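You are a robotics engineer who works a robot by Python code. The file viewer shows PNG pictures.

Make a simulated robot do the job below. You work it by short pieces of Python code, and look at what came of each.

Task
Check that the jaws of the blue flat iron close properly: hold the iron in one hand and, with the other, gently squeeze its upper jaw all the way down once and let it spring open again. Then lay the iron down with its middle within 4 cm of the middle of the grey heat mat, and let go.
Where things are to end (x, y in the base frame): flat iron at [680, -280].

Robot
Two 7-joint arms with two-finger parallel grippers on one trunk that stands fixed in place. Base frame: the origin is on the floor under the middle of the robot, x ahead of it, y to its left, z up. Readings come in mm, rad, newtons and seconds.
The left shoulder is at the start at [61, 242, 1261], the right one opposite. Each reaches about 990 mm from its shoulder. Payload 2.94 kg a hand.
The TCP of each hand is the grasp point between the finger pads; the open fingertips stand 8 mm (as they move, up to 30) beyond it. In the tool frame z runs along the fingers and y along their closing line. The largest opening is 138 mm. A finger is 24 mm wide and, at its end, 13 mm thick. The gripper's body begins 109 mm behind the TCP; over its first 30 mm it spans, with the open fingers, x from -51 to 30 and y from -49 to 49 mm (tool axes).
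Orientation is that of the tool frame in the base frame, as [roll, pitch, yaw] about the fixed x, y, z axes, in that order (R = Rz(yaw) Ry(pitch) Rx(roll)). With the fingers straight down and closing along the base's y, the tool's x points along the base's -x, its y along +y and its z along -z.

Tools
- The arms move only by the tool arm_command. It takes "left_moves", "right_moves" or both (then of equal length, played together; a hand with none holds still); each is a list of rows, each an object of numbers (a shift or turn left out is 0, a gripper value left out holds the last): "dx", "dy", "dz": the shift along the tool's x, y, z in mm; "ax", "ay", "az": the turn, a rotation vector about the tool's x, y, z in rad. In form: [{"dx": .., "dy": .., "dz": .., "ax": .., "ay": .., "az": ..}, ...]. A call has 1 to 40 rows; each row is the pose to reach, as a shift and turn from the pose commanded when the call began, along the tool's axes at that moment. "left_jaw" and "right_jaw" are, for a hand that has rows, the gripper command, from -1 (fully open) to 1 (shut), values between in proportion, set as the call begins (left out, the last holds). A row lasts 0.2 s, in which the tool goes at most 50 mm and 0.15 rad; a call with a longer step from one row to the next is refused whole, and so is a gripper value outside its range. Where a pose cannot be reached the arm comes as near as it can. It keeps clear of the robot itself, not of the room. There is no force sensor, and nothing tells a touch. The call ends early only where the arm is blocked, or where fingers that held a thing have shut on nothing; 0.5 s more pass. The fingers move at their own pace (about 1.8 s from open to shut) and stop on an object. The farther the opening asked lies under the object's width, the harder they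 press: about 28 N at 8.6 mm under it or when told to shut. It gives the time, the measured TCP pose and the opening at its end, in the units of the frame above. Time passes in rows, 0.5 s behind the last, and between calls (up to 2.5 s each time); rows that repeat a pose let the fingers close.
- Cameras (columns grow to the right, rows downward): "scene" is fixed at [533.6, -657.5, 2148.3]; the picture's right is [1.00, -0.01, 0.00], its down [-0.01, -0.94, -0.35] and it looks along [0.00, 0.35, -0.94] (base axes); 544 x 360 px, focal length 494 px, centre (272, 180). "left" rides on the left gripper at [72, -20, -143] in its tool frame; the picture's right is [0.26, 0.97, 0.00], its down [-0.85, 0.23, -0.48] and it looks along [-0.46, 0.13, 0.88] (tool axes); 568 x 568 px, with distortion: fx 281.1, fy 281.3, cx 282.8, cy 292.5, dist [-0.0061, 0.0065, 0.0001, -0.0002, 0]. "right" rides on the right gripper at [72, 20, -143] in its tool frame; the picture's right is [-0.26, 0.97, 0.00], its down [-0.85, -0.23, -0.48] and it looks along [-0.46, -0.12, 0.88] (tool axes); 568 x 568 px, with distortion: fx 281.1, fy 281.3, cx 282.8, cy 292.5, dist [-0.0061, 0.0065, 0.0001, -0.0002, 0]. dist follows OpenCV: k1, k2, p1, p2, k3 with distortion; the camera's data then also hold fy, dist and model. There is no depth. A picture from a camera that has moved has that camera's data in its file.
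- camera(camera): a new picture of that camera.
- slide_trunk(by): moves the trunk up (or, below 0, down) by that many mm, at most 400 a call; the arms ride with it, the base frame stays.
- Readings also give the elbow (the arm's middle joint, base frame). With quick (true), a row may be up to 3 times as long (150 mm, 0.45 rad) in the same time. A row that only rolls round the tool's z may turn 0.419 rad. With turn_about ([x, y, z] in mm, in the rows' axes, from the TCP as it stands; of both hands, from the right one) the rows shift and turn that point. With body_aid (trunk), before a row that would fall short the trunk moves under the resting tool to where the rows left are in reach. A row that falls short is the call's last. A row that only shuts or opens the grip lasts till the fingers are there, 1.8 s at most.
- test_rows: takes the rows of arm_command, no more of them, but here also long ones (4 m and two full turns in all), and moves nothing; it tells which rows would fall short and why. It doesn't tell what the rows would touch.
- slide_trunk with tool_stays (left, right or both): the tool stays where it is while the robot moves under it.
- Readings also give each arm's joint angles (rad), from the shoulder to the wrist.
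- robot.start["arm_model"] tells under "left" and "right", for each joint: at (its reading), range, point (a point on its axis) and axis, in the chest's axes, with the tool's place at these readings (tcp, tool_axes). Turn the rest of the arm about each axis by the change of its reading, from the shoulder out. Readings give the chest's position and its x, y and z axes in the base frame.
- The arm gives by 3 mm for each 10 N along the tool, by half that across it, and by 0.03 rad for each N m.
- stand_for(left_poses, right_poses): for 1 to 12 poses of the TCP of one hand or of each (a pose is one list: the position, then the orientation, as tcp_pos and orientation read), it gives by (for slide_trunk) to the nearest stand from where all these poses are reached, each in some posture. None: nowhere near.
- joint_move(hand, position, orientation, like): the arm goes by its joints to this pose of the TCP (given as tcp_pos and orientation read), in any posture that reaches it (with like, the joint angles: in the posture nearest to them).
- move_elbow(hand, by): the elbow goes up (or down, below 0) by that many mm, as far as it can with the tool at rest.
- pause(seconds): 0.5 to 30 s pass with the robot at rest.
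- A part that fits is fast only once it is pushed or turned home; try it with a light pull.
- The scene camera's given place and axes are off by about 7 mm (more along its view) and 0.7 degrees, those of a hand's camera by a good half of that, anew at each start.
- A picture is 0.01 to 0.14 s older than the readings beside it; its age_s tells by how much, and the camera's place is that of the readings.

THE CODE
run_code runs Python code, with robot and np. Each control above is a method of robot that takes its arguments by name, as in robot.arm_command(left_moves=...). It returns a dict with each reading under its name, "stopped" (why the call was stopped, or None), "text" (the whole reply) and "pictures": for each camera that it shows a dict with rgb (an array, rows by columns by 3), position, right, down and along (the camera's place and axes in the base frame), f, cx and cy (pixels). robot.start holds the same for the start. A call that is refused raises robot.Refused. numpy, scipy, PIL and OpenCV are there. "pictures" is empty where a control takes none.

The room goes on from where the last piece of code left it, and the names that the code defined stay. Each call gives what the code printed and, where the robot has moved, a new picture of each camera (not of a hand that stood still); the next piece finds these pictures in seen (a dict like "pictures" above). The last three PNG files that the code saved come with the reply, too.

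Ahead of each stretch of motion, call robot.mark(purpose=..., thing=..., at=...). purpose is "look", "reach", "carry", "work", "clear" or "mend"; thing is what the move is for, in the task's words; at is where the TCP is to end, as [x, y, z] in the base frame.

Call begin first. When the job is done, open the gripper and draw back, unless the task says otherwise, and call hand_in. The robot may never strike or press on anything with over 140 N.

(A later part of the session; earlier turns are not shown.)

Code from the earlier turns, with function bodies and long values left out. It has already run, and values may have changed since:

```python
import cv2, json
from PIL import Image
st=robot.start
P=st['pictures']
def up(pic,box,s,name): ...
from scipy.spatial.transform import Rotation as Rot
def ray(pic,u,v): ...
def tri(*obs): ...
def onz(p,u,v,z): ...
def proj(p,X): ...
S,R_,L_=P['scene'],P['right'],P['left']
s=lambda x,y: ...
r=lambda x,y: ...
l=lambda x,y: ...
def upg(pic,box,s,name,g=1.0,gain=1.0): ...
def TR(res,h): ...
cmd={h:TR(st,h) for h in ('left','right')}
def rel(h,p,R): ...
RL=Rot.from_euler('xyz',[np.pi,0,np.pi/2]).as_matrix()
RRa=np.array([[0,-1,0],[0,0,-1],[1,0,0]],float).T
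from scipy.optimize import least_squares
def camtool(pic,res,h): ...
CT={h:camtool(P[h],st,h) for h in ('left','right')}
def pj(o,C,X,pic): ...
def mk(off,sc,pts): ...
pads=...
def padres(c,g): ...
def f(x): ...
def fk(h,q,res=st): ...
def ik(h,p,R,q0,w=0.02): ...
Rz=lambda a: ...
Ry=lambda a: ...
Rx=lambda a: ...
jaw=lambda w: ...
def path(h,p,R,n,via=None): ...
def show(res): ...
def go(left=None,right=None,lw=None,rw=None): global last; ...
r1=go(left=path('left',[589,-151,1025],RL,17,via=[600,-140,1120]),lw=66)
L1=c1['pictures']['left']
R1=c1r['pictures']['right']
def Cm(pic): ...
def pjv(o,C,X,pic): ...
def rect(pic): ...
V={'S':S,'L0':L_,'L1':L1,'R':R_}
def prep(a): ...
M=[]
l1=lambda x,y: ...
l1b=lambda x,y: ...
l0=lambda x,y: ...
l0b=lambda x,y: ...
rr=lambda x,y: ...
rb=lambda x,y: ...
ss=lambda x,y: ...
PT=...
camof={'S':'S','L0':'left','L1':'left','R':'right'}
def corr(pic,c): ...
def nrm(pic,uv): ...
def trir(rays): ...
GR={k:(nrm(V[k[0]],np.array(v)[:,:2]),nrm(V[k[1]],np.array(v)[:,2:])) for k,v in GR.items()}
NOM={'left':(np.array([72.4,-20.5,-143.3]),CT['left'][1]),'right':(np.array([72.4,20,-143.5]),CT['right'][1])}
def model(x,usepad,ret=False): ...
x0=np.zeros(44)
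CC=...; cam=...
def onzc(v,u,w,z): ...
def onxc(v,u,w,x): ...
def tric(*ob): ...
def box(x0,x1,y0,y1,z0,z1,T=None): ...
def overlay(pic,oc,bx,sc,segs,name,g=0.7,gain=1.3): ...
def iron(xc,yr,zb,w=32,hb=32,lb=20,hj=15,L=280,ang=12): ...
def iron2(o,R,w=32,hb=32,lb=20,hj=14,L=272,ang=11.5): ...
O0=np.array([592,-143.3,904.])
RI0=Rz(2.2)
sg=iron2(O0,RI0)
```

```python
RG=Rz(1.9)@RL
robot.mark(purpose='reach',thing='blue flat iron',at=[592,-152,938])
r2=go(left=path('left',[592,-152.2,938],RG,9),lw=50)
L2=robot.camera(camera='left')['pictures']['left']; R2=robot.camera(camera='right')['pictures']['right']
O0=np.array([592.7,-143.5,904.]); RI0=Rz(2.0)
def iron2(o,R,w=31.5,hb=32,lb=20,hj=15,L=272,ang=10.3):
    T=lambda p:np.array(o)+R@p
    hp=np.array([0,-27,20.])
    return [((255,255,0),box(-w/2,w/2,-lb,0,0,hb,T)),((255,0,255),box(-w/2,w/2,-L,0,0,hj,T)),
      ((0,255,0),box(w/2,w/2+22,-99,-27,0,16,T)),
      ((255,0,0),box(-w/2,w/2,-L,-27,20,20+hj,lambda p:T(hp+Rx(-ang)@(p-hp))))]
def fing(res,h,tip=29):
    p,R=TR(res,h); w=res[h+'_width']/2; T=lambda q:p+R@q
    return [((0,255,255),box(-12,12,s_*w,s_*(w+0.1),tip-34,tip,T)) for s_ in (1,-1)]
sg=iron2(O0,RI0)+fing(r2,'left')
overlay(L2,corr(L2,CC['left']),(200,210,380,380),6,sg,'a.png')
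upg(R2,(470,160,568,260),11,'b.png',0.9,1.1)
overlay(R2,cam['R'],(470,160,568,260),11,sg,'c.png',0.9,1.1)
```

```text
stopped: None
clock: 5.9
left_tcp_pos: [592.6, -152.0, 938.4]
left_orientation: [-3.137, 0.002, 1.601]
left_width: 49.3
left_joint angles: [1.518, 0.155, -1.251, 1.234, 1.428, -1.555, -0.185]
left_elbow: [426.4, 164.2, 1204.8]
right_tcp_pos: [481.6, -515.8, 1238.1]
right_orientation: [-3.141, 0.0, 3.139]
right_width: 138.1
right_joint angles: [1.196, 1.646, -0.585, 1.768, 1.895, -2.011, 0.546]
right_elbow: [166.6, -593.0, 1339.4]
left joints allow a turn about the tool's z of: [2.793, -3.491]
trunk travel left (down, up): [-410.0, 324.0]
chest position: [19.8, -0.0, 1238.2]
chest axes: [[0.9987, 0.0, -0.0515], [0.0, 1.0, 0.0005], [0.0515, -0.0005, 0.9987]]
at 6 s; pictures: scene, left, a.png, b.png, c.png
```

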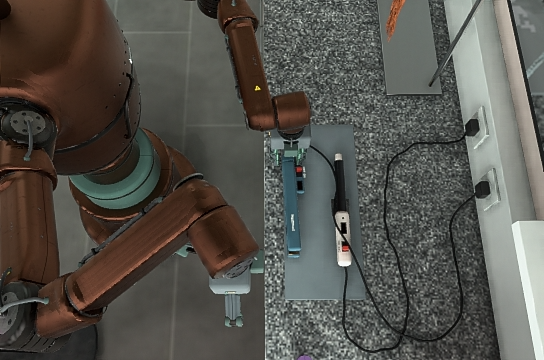

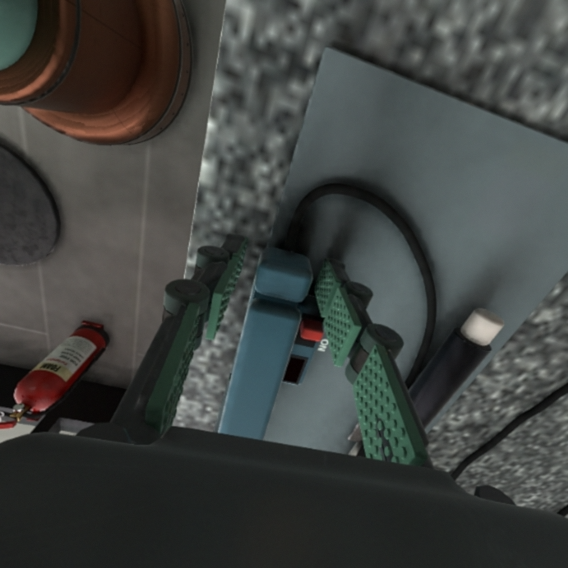

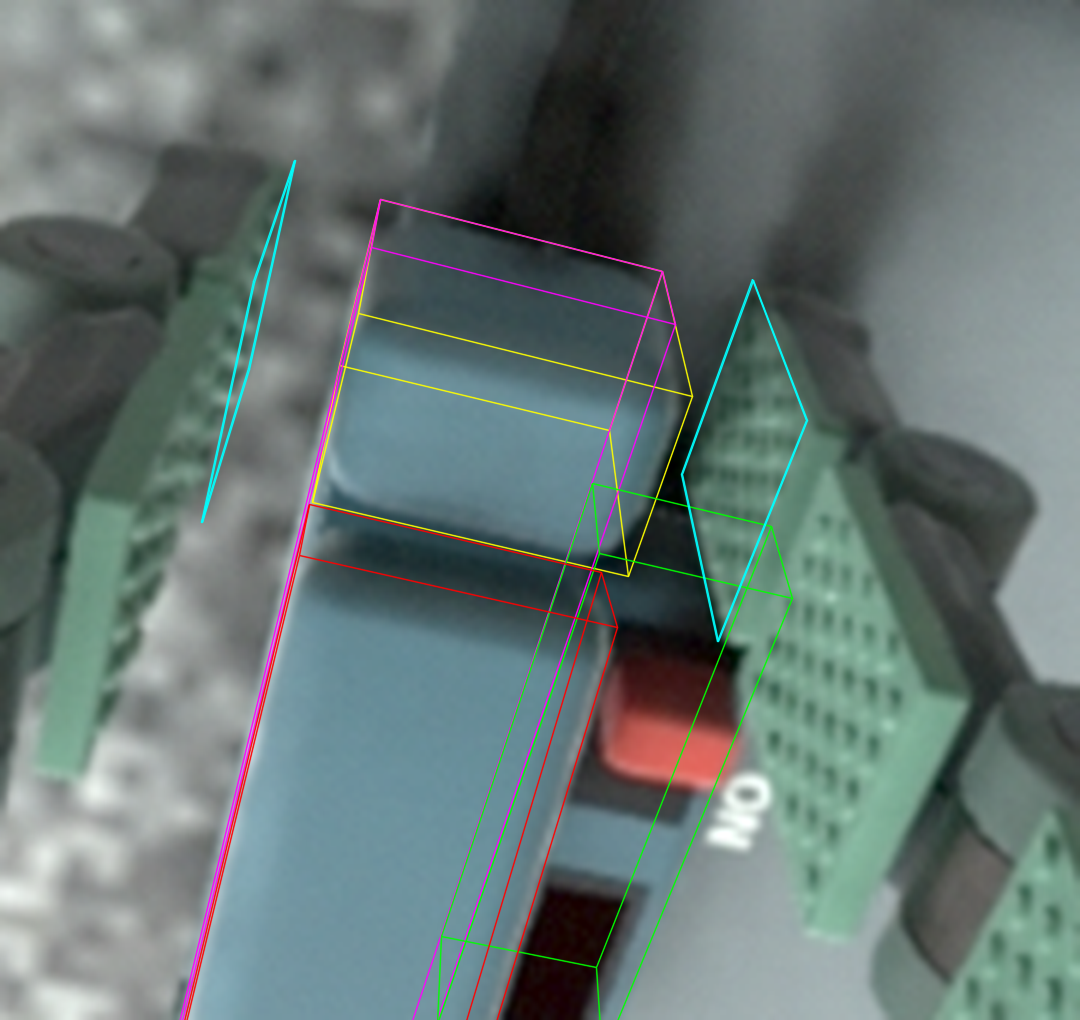

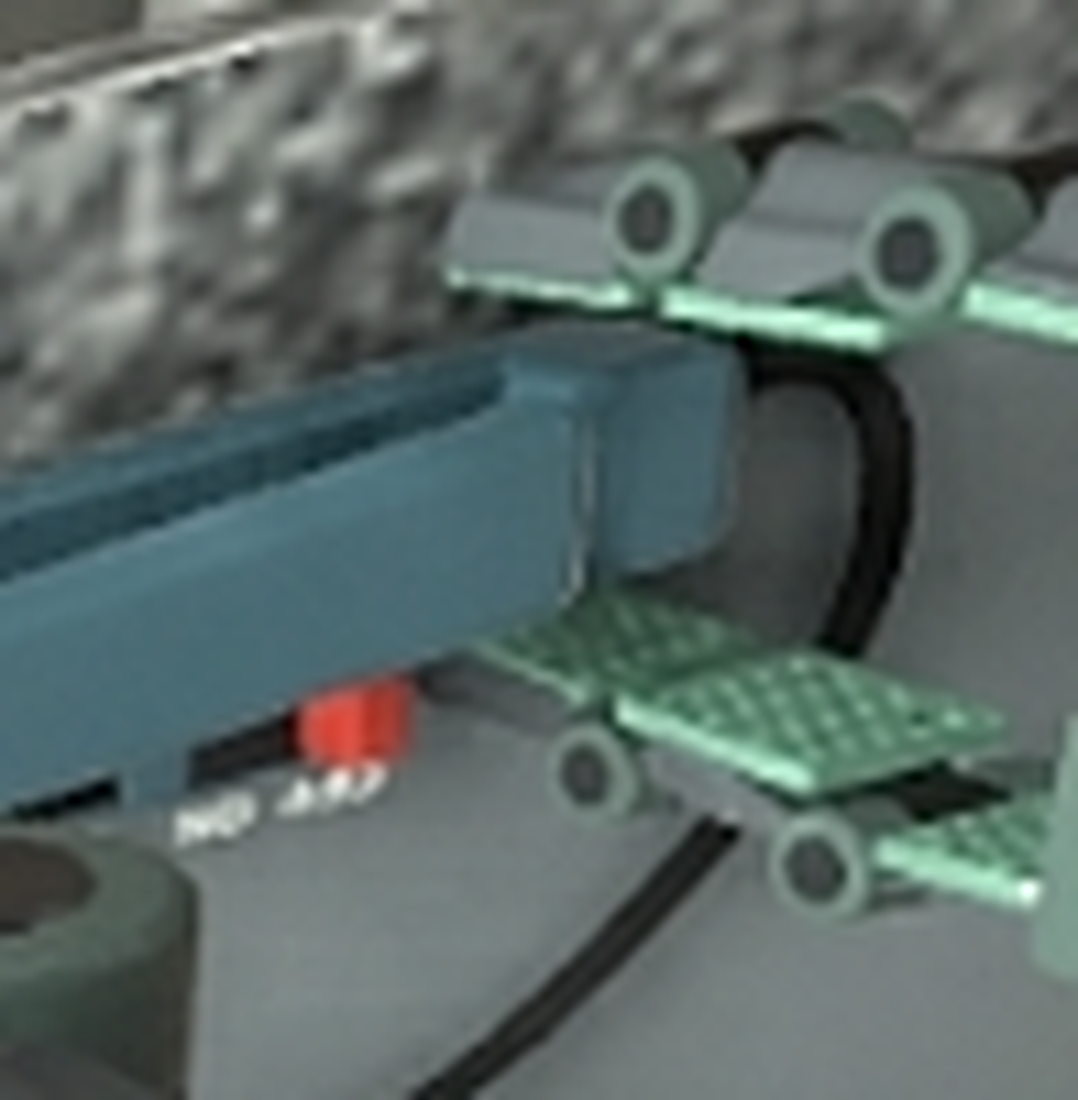

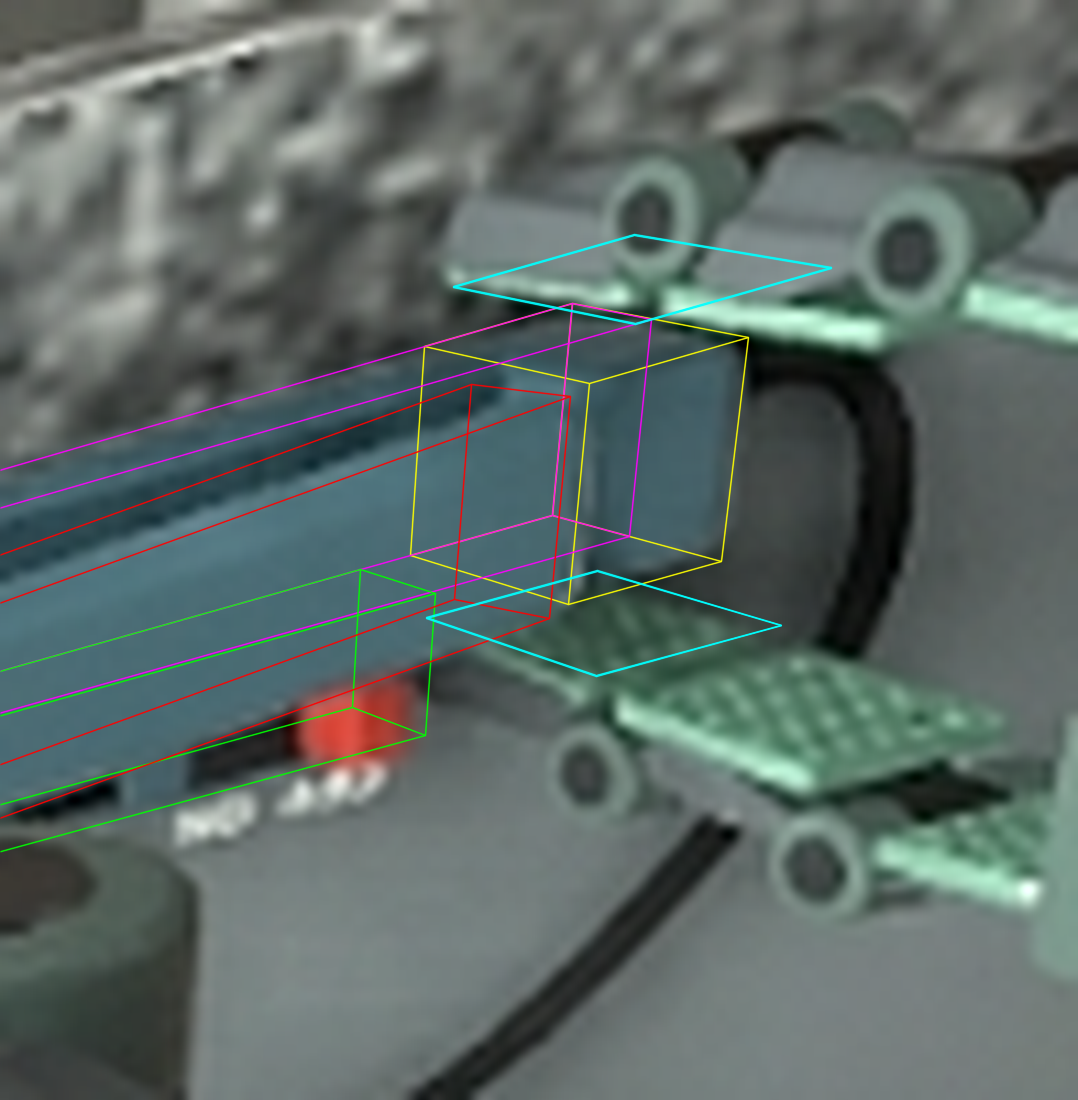

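```python
r3=go(left=[cmd['left']],lw=0)
L3=robot.camera(camera='left')['pictures']['left']
if 25<r3['left_width']<36:
    robot.mark(purpose='carry',thing='blue flat iron',at=[645,-152,1045])
    r4=go(left=path('left',[594,-152.2,968],RG,5))
    L4=robot.camera(camera='left')['pictures']['left']; R4=robot.camera(camera='right')['pictures']['right']
    p3,Rr3=TR(r3,'left'); oT=Rr3.T@(O0-p3); RT=Rr3.T@RI0
    def ironnow(res):
        p,R=TR(res,'left'); return p+R@oT,R@RT
    sg=iron2(*ironnow(r4))
    overlay(L3,corr(L3['pictures'] if 'pictures' in L3 else L3,CC['left']),(200,210,380,450),5,iron2(O0,RI0),'a.png')
    overlay(L4,corr(L4,CC['left']),(200,210,380,450),5,sg,'b.png')
    overlay(R4,cam['R'],(340,170,568,290),6,sg,'c.png',0.9,1.2)
```

```text
stopped: None
clock: 7.4
left_tcp_pos: [592.6, -151.6, 938.0]
left_orientation: [-3.14, -0.001, 1.608]
left_width: 32.0
left_joint angles: [1.518, 0.155, -1.251, 1.234, 1.426, -1.557, -0.18]
left_elbow: [426.4, 164.2, 1204.8]
right_tcp_pos: [481.8, -515.7, 1238.0]
right_orientation: [3.14, -0.002, 3.139]
right_width: 138.1
right_joint angles: [1.196, 1.646, -0.585, 1.768, 1.895, -2.011, 0.546]
right_elbow: [166.6, -593.0, 1339.4]
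left joints allow a turn about the tool's z of: [2.793, -3.491]
trunk travel left (down, up): [-410.0, 324.0]
chest position: [20.0, 0.1, 1238.2]
chest axes: [[0.9987, 0.0001, -0.0517], [0.0, 1.0, 0.0004], [0.0517, -0.0004, 0.9987]]
stopped: None
clock: 9.2
left_tcp_pos: [594.0, -152.4, 967.5]
left_orientation: [3.137, 0.0, 1.6]
left_width: 32.0
left_joint angles: [1.567, 0.176, -1.239, 1.253, 1.468, -1.58, -0.171]
left_elbow: [431.2, 166.1, 1225.4]
right_tcp_pos: [481.8, -515.8, 1237.9]
right_orientation: [3.14, -0.002, 3.139]
right_width: 138.1
right_joint angles: [1.196, 1.646, -0.585, 1.768, 1.895, -2.011, 0.546]
right_elbow: [166.9, -594.5, 1337.7]
left joints allow a turn about the tool's z of: [2.793, -3.142]
trunk travel left (down, up): [-410.0, 324.0]
chest position: [20.1, -0.1, 1237.7]
chest axes: [[0.9987, 0.0, -0.0519], [0.0, 1.0, 0.0006], [0.0519, -0.0006, 0.9987]]
at 9 s; pictures: scene, left, a.png, b.png, c.png
```

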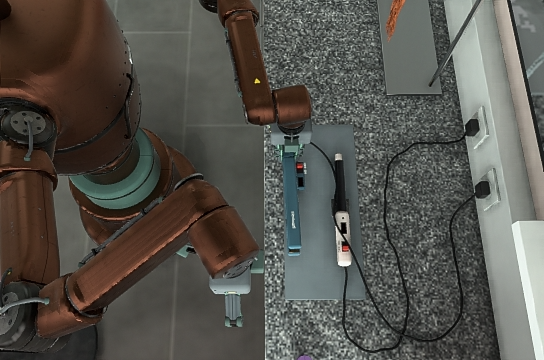

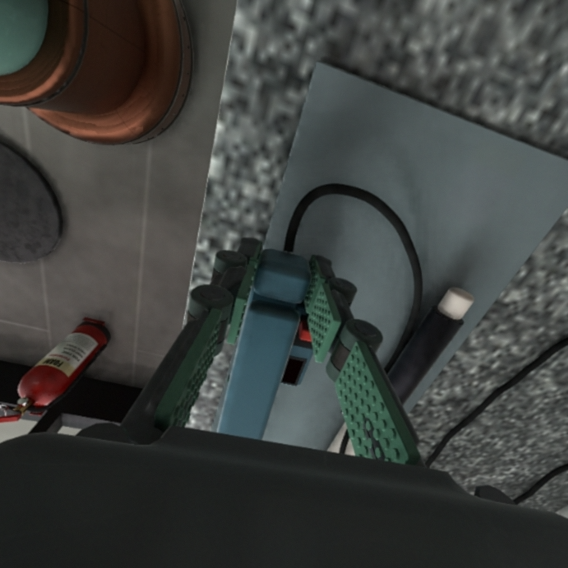

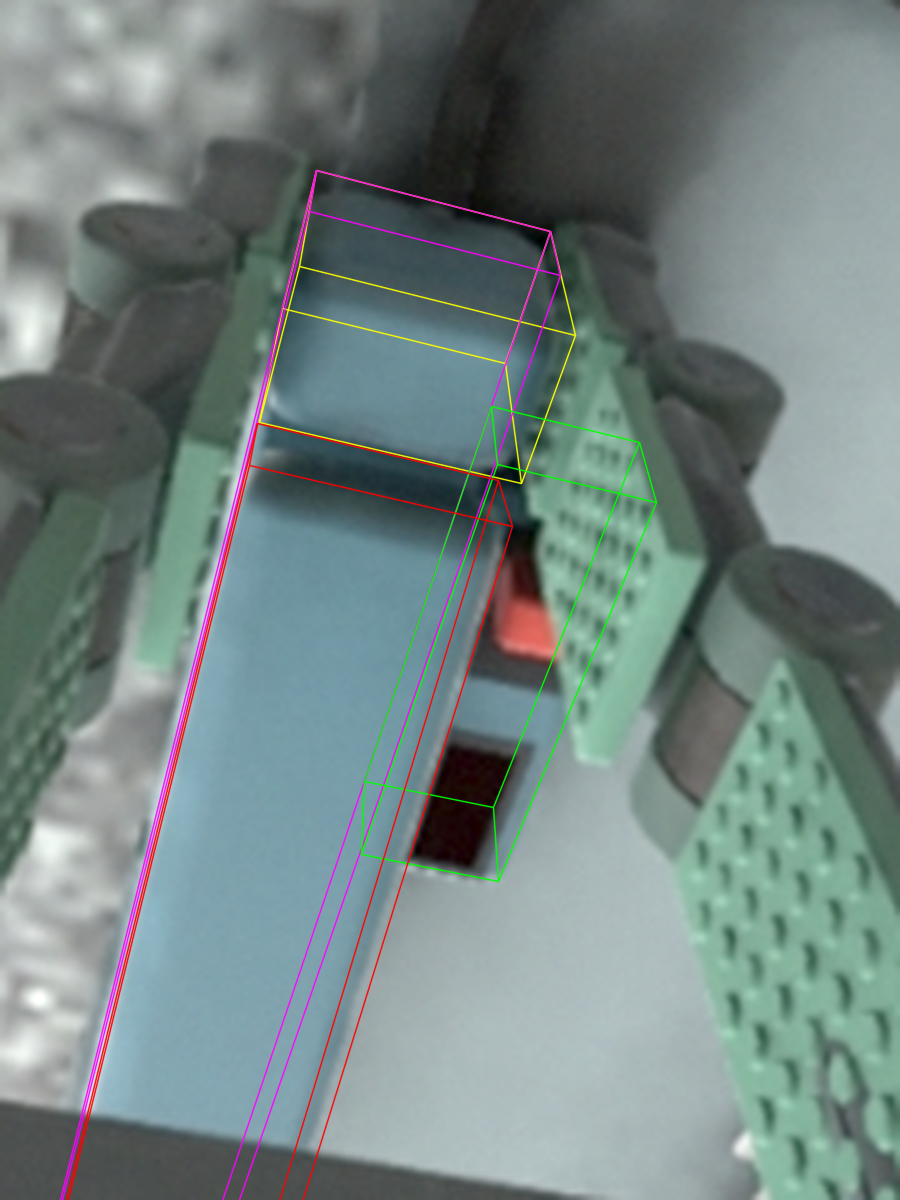

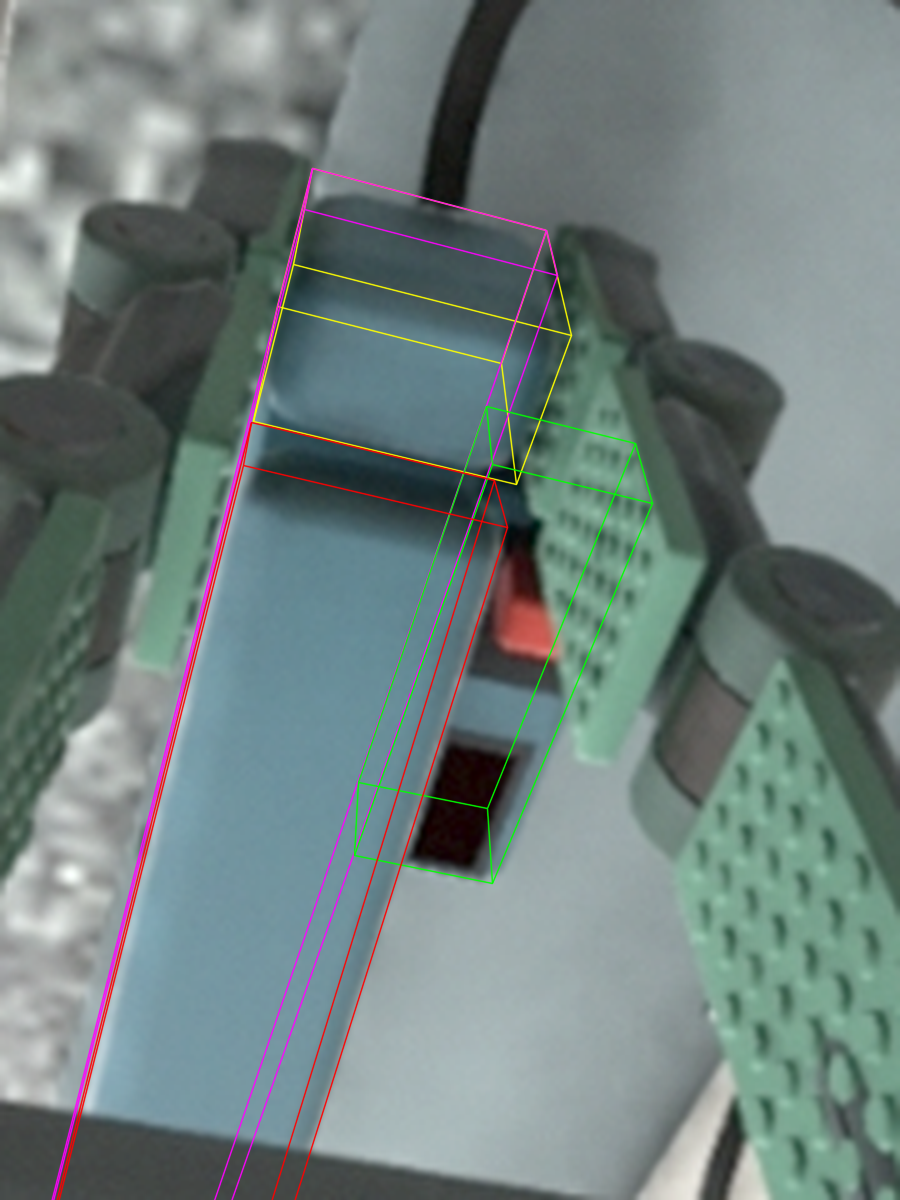

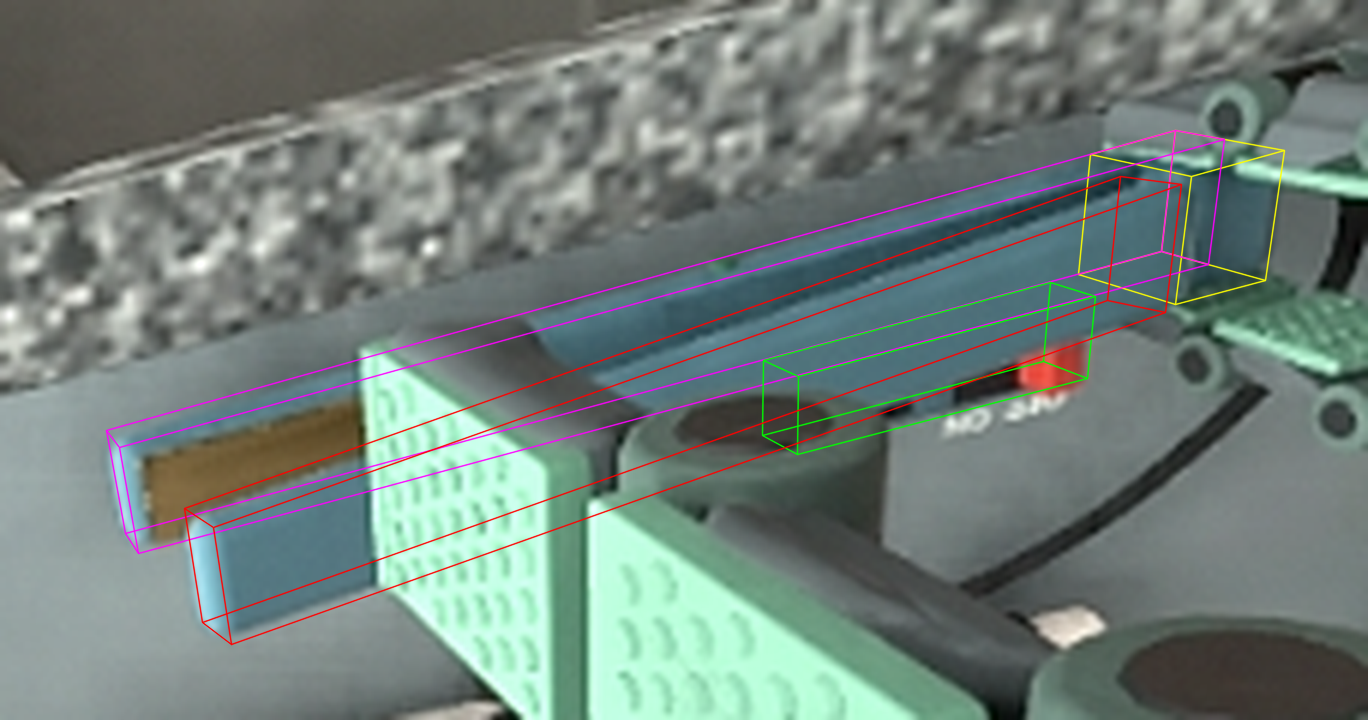

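```python
RS=Rz(2)@RRa
n=24
pl=path('left',[646,-152.2,1052],RG,14,via=[600,-152.2,1030]); pl=pl+[pl[-1]]*(n-len(pl))
pr=path('right',[580,-361,1053],RS,n,via=[560,-450,1130])
print(robot.test_rows(left_moves=[rel('left',*a) for a in pl],right_moves=[rel('right',*a) for a in pr])['text'])
ext=np.array([[x,y,z] for x in (-15,15) for y in (-85,85) for z in (-70,25)]+[[95,20,-143],[-51,49,-109],[-51,-49,-109]],float)
q=np.array(st['right_joint angles'])
for p,R in pr[1::2]:
    E=p+ext@R.T; q,e=ik('right',p,R,q)
    print(p.round(),E.max(0).round(),E.min(0).round(),q)
```

```text
every row is in reach
[ 485. -513. 1234.] [ 534. -426. 1374.] [ 386. -599. 1206.] [ 1.181  1.654 -0.585  1.801  1.87  -1.98   0.532]
[ 493. -506. 1222.] [ 537. -414. 1354.] [ 383. -594. 1188.] [ 1.144  1.677 -0.585  1.9    1.804 -1.895  0.502]
[ 505. -495. 1205.] [ 540. -398. 1329.] [ 380. -584. 1161.] [ 1.085  1.712 -0.591  2.044  1.689 -1.764  0.47 ]
[ 518. -480. 1184.] [ 562. -381. 1313.] [ 377. -568. 1128.] [ 1.005  1.754 -0.612  2.211  1.506 -1.6    0.457]
[ 532. -463. 1161.] [ 584. -365. 1290.] [ 377. -546. 1093.] [ 0.9    1.788 -0.66   2.371  1.222 -1.433  0.478]
[ 545. -444. 1138.] [ 601. -342. 1260.] [ 380. -519. 1060.] [ 0.761  1.787 -0.734  2.482  0.817 -1.31   0.526]
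[ 557. -425. 1115.] [ 611. -327. 1226.] [ 388. -487. 1030.] [ 0.608  1.734 -0.819  2.51   0.347 -1.241  0.556]
[ 566. -406. 1095.] [ 615. -318. 1200.] [ 400. -454. 1006.] [ 0.482  1.654 -0.897  2.457 -0.088 -1.176  0.557]
[ 572. -388. 1078.] [ 614. -314. 1176.] [ 414. -457.  988.] [ 0.402  1.582 -0.949  2.358 -0.44  -1.093  0.571]
[ 577. -374. 1065.] [ 610. -313. 1157.] [ 427. -459.  977.] [ 0.362  1.53  -0.977  2.254 -0.704 -1.018  0.612]
[ 579. -364. 1056.] [ 606. -314. 1143.] [ 437. -461.  970.] [ 0.348  1.498 -0.991  2.178 -0.876 -0.971  0.656]
[ 580. -361. 1053.] [ 606. -314. 1138.] [ 440. -461.  968.] [ 0.345  1.487 -0.994  2.149 -0.938 -0.955  0.675]
at 9 s; pictures: scene
```

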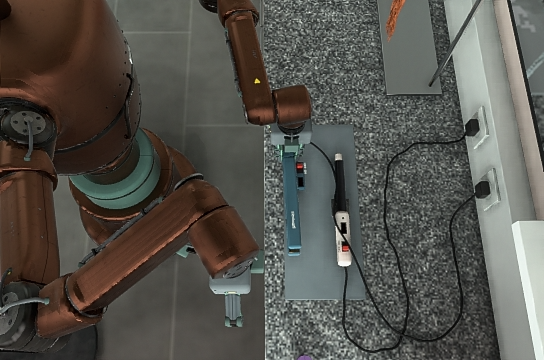

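```python
pr=path('right',[580,-361,1053],RS,n,via=[556,-475,1130])
t=robot.test_rows(left_moves=[rel('left',*a) for a in pl],right_moves=[rel('right',*a) for a in pr])['text']; print(t)
if t.startswith('every row'):
    robot.mark(purpose='reach',thing='upper jaw of the blue flat iron',at=[641,-359,1053])
    r5=go(left=pl,right=pr,rw=100)
    L5=robot.camera(camera='left')['pictures']['left']; R5=robot.camera(camera='right')['pictures']['right']
    sg=iron2(*ironnow(r5))+fing(r5,'right',22)
    overlay(R5,corr(R5,CC['right']),(60,60,500,460),3,sg,'a.png',0.9,1.1)
```

```text
every row is in reach
stopped: None
clock: 14.5
left_tcp_pos: [644.7, -152.6, 1052.0]
left_orientation: [3.139, 0.0, 1.602]
left_width: 32.0
left_joint angles: [1.716, 0.101, -1.154, 0.929, 1.527, -1.67, -0.379]
left_elbow: [417.9, 122.3, 1276.0]
right_tcp_pos: [578.8, -359.8, 1054.6]
right_orientation: [-1.571, 0.002, -1.531]
right_width: 100.1
right_joint angles: [0.344, 1.485, -0.995, 2.149, -0.944, -0.953, 0.675]
right_elbow: [114.2, -614.6, 1192.7]
left joints allow a turn about the tool's z of: [2.618, -3.316]
right joints allow a turn about the tool's z of: [4.887, -3.84]
trunk travel left (down, up): [-410.0, 324.0]
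chest position: [18.5, -0.1, 1240.4]
chest axes: [[0.9987, 0.0, -0.0514], [0.0, 1.0, 0.0006], [0.0514, -0.0006, 0.9987]]
at 15 s; pictures: scene, right, left, a.png
```

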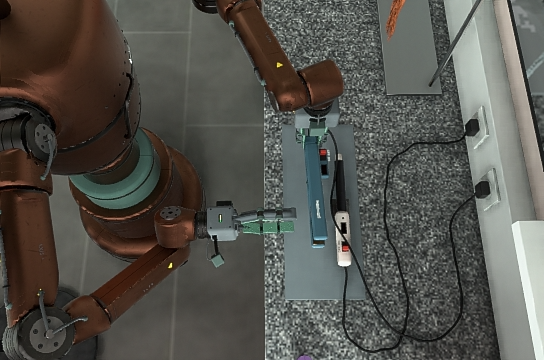

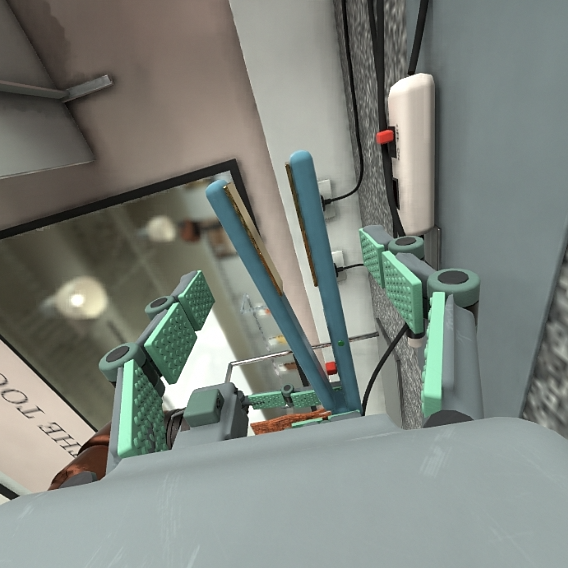

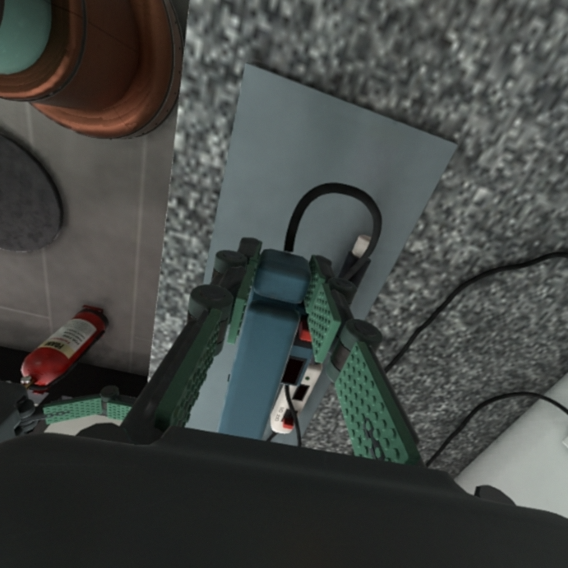

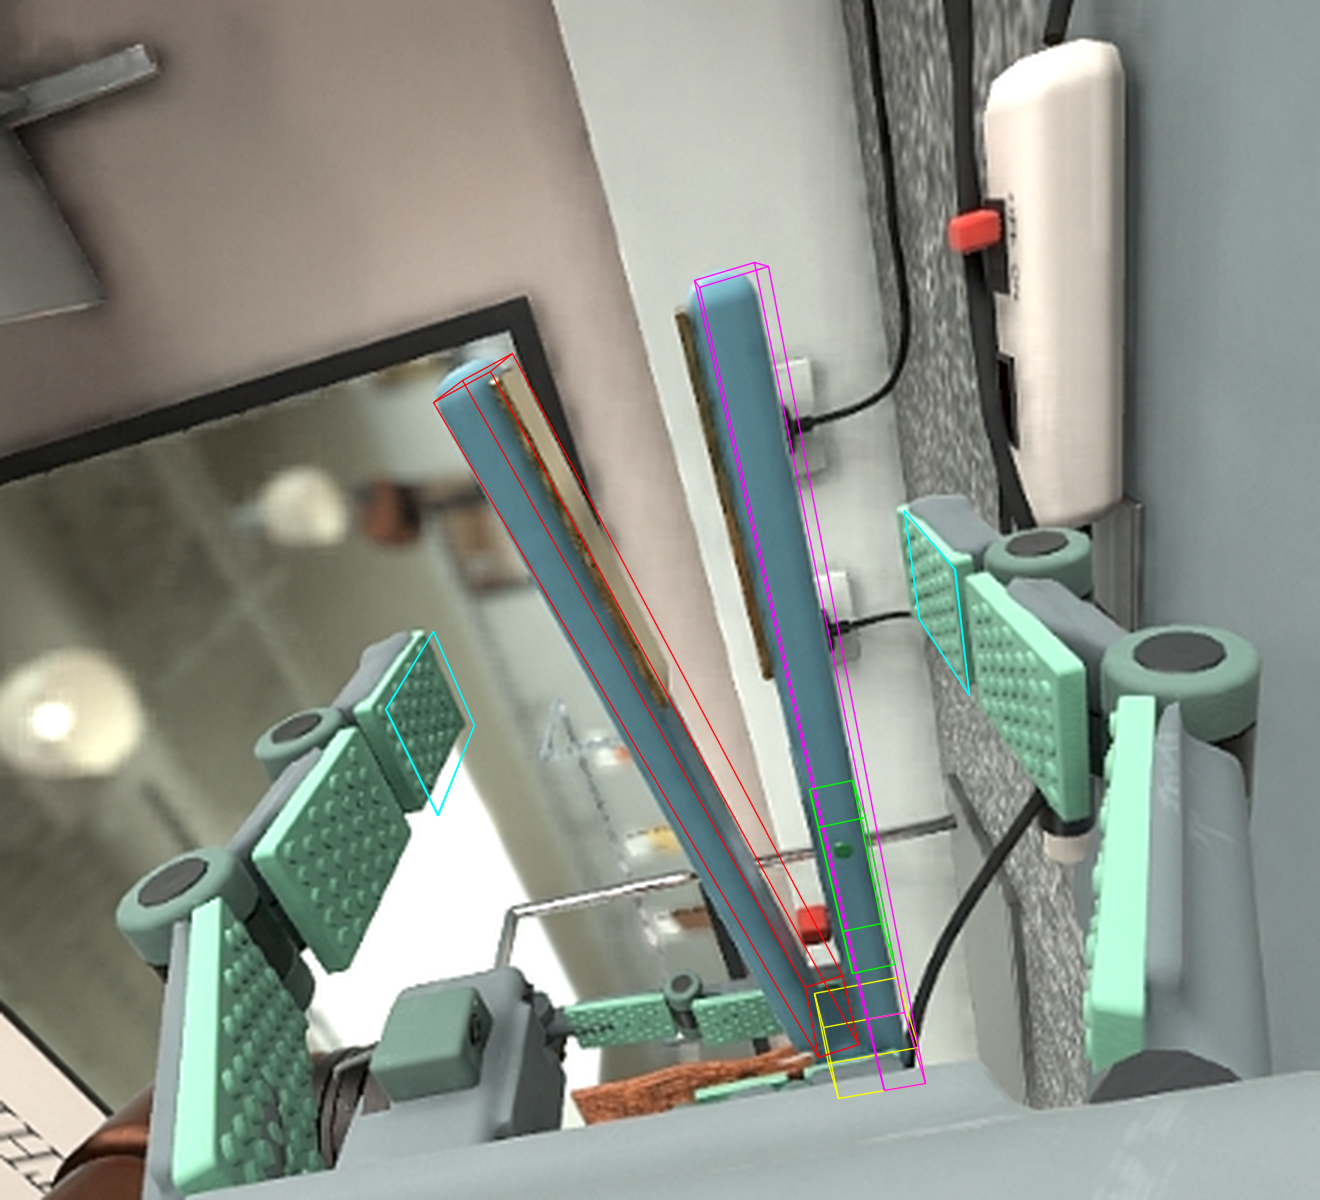

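```python
def side(pic,res,u,v,off=-15):
    o,C=corr(pic,CC['right']); d=C@nrm(pic,(u,v))[0]
    O,R=ironnow(res); n=R[:,0]; X=o+d*((O+off*n-o)@n)/(d@n)
    return X, R.T@(X-O)
print(ironnow(r5))
img=np.asarray(R5['rgb']).astype(float)
blue=(img[...,2]-img[...,0])
for v in (190,205,220,235,250,265,280,300,330,360):
    m=np.where(blue[v,195:365]>20)[0]+195
    runs=np.split(m,np.where(np.diff(m)>1)[0]+1)
    print(v,[(side(R5,r5,rn[0],v+.5)[0][1:].round(1),side(R5,r5,rn[-1]+1,v+.5)[0][1:].round(1)) for rn in runs if len(rn)>4])
for uv in [(676,315),(762,680),(497,380),(668,705)]:
    print(side(R5,r5,60+uv[0]/3,60+uv[1]/3,-13))
upg(R5,(190,130,370,430),4,'a.png',0.9,1.1)
```

```text
(array([ 644.992, -144.53 , 1017.994]), array([[ 1.   , -0.029, -0.004],
       [ 0.029,  1.   ,  0.001],
       [ 0.004, -0.001,  1.   ]]))
190 [(array([-412. , 1095.6]), array([-408.6, 1083.2])), (array([-395.6, 1035.8]), array([-391.9, 1022.1]))]
205 [(array([-401.7, 1095.4]), array([-398.1, 1082.1])), (array([-385.5, 1036.1]), array([-381.7, 1022.1]))]
220 [(array([-390.4, 1093.3]), array([-386.8, 1080.3])), (array([-374.7, 1035.8]), array([-370.7, 1021.5]))]
235 [(array([-378.6, 1091.7]), array([-375. , 1078.3])), (array([-363.4, 1036.2]), array([-359.6, 1022.2]))]
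250 [(array([-366. , 1089.2]), array([-362.5, 1076.3])), (array([-351.4, 1035.9]), array([-347.7, 1022.2]))]
265 [(array([-352.9, 1087.4]), array([-349.5, 1074.9])), (array([-338.7, 1035.6]), array([-334.8, 1021.5]))]
280 [(array([-339.1, 1085.5]), array([-335.5, 1072.6])), (array([-325.5, 1036. ]), array([-321.7, 1022.2]))]
300 [(array([-319.3, 1082.6]), array([-314.9, 1066.7])), (array([-306.6, 1036.6]), array([-302.7, 1022.3]))]
330 [(array([-286.2, 1077.2]), array([-282., 1062.])), (array([-275. , 1036.7]), array([-271.1, 1022.3]))]
360 [(array([-248.8, 1072. ]), array([-244.6, 1056.6])), (array([-239.1, 1036.8]), array([-235.1, 1022.3]))]
(array([ 639.65 , -412.681, 1039.332]), array([ -13.   , -267.905,   21.128]))
(array([ 636.961, -319.782, 1040.235]), array([ -13.   , -174.968,   22.122]))
(array([ 639.406, -410.374, 1081.73 ]), array([ -13.   , -265.634,   63.528]))
(array([ 636.828, -319.04 , 1066.699]), array([ -13.   , -174.249,   48.587]))
at 15 s; pictures: a.png
```

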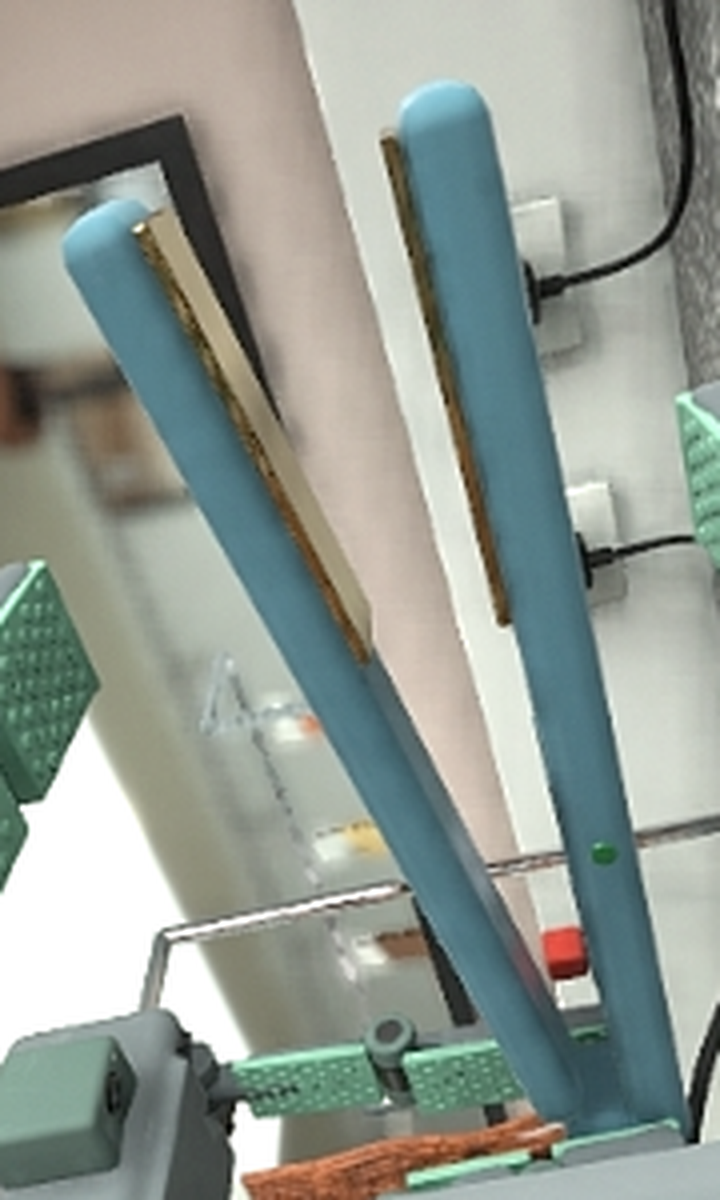

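```python
print(camtool(R5,r5,'right'))
robot.mark(purpose='reach',thing='upper jaw of the blue flat iron',at=[641,-359,1054])
r6=go(right=path('right',[641,-359,1054],RS,7),rw=82)
R6=robot.camera(camera='right')['pictures']['right']
print(camtool(R6,r6,'right'))
sg=iron2(*ironnow(r6))+fing(r6,'right',25)
overlay(R6,corr(R6,CC['right']),(80,0,460,400),3,sg,'a.png',0.9,1.1)
def scan(pic,res,rows,u0=100,u1=420):
    img=np.asarray(pic['rgb']).astype(float); b=(img[...,2]-img[...,0]>20)&(img[...,2]>img[...,1])
    for v in rows:
        m=np.where(b[v,u0:u1])[0]+u0
        runs=np.split(m,np.where(np.diff(m)>1)[0]+1)
        print(v,[(side(pic,res,rn[0],v+.5)[0][1:].round(1).tolist(),side(pic,res,rn[-1]+1,v+.5)[0][1:].round(1).tolist()) for rn in runs if len(rn)>4])
scan(R6,r6,range(130,330,25))
```

```text
(array([  72.483,   19.084, -143.592]), array([[-0.26 , -0.849, -0.459],
       [ 0.966, -0.228, -0.125],
       [ 0.001, -0.476,  0.879]]))
stopped: None
clock: 17.2
left_tcp_pos: [644.7, -152.5, 1052.0]
left_orientation: [3.139, 0.0, 1.602]
left_width: 32.0
left_joint angles: [1.717, 0.103, -1.152, 0.929, 1.527, -1.672, -0.379]
left_elbow: [419.1, 124.5, 1276.3]
right_tcp_pos: [639.6, -357.4, 1054.3]
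right_orientation: [-1.571, 0.002, -1.531]
right_width: 82.1
right_joint angles: [0.471, 1.384, -1.002, 2.011, -0.866, -0.86, 0.623]
right_elbow: [148.8, -602.7, 1164.2]
right joints allow a turn about the tool's z of: [4.887, -3.84]
trunk travel left (down, up): [-410.0, 324.0]
chest position: [18.2, 0.1, 1239.2]
chest axes: [[0.9987, 0.0, -0.0517], [0.0, 1.0, 0.0005], [0.0517, -0.0005, 0.9987]]
(array([  71.96 ,   17.485, -144.072]), array([[-0.26 , -0.849, -0.46 ],
       [ 0.966, -0.229, -0.123],
       [-0.001, -0.476,  0.879]]))
130 []
155 [([-418.6, 1032.7], [-416.0, 1022.9])]
180 [([-408.8, 1036.1], [-404.9, 1021.8])]
205 [([-412.8, 1093.5], [-409.9, 1082.9]), ([-397.1, 1036.0], [-393.1, 1021.6])]
230 [([-400.4, 1094.5], [-396.8, 1081.4]), ([-384.3, 1035.9], [-380.5, 1021.8])]
255 [([-385.8, 1092.0], [-382.4, 1079.4]), ([-370.5, 1036.3], [-366.8, 1022.6])]
280 [([-370.1, 1089.8], [-366.5, 1077.1]), ([-355.3, 1036.2], [-351.5, 1022.3])]
305 [([-352.5, 1086.8], [-349.0, 1074.0]), ([-338.5, 1036.1], [-334.7, 1022.1])]
at 17 s; pictures: scene, right, a.png
```

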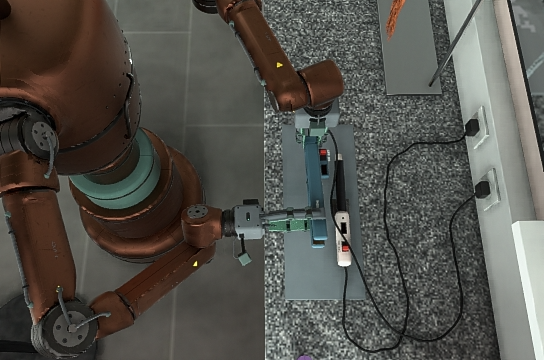

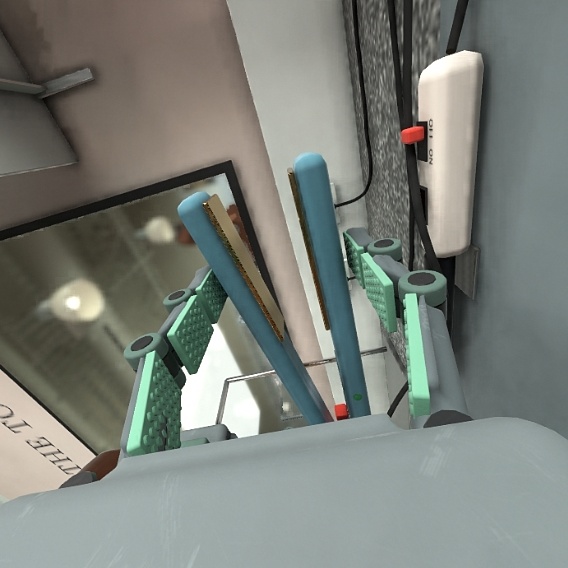

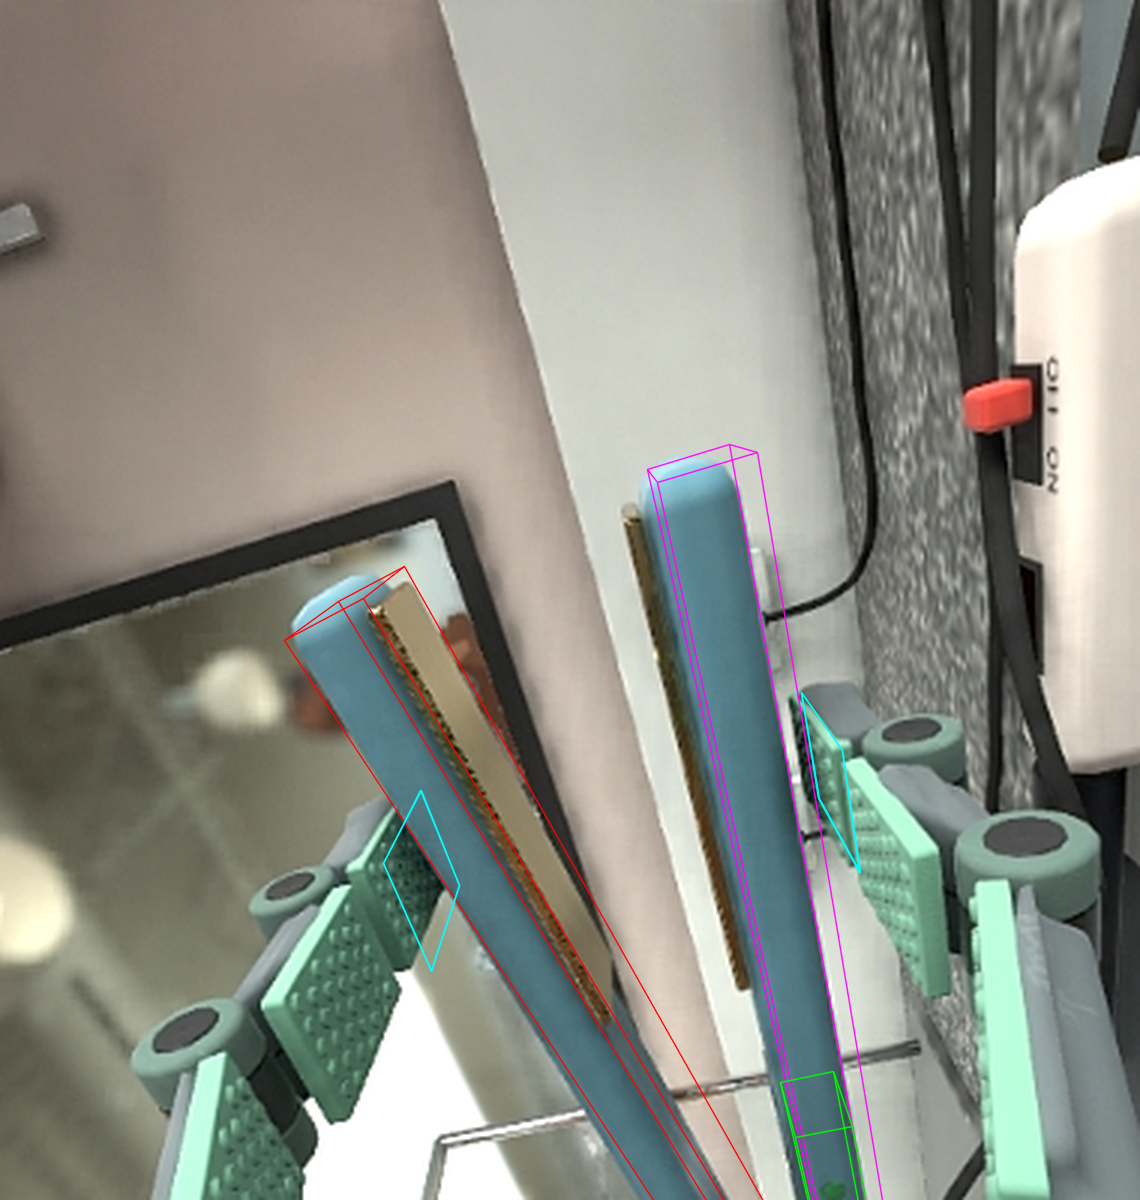

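```python
robot.mark(purpose='work',thing='upper jaw of the blue flat iron',at=[641,-359,1036])
def show(res): print(res['stopped'],res['clock'],'L',res['left_tcp_pos'],res['left_orientation'],res['left_width'],'R',res['right_tcp_pos'],res['right_orientation'],res['right_width'])
for w,z in ((60,1048),(47,1042),(35.5,1036.5)):
    r7=go(right=[(np.array([641,-359,z],float),RS)],rw=w)
    if r7['stopped'] or abs(r7['right_width']-w)>4: break
R7=robot.camera(camera='right')['pictures']['right']; L7=robot.camera(camera='left')['pictures']['left']
upg(R7,(200,130,400,430),4,'a.png',0.9,1.1)
overlay(L7,corr(L7,CC['left']),(200,210,380,450),5,iron2(*ironnow(r7)),'b.png')
scan(R7,r7,range(180,400,25))
```

```text
None 18.1 L [645.2, -152.2, 1052.3] [3.14, 0.001, 1.603] 32.0 R [639.0, -356.7, 1048.4] [-1.573, 0.002, -1.531] 60.4
None 19.2 L [646.3, -151.0, 1053.1] [3.137, 0.014, 1.605] 32.0 R [639.7, -356.6, 1041.7] [-1.577, 0.003, -1.534] 48.0
None 20.1 L [646.0, -151.1, 1052.7] [3.139, 0.014, 1.605] 32.0 R [639.0, -357.4, 1037.5] [-1.575, 0.005, -1.537] 38.2
180 [([-418.0, 1052.0], [-415.0, 1041.2]), ([-413.0, 1033.9], [-409.0, 1019.5])]
205 [([-407.0, 1054.8], [-403.7, 1043.0]), ([-401.1, 1033.7], [-397.1, 1019.6])]
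230 [([-394.3, 1055.4], [-390.9, 1043.1]), ([-388.3, 1033.8], [-384.4, 1020.1])]
255 [([-380.3, 1055.5], [-376.9, 1043.2]), ([-374.2, 1033.5], [-370.6, 1020.7])]
280 [([-364.9, 1055.1], [-361.8, 1043.9]), ([-358.9, 1033.7], [-355.6, 1021.9])]
305 [([-347.8, 1054.1], [-345.0, 1044.0]), ([-342.0, 1033.3], [-338.5, 1021.0])]
330 [([-329.5, 1054.8], [-326.5, 1044.2]), ([-323.5, 1033.5], [-320.0, 1021.1])]
355 [([-309.1, 1055.6], [-305.7, 1043.7]), ([-302.9, 1033.7], [-299.4, 1021.2])]
380 [([-286.1, 1055.8], [-282.9, 1044.5]), ([-280.3, 1035.3], [-276.4, 1021.4])]
at 20 s; pictures: scene, right, a.png, b.png
```

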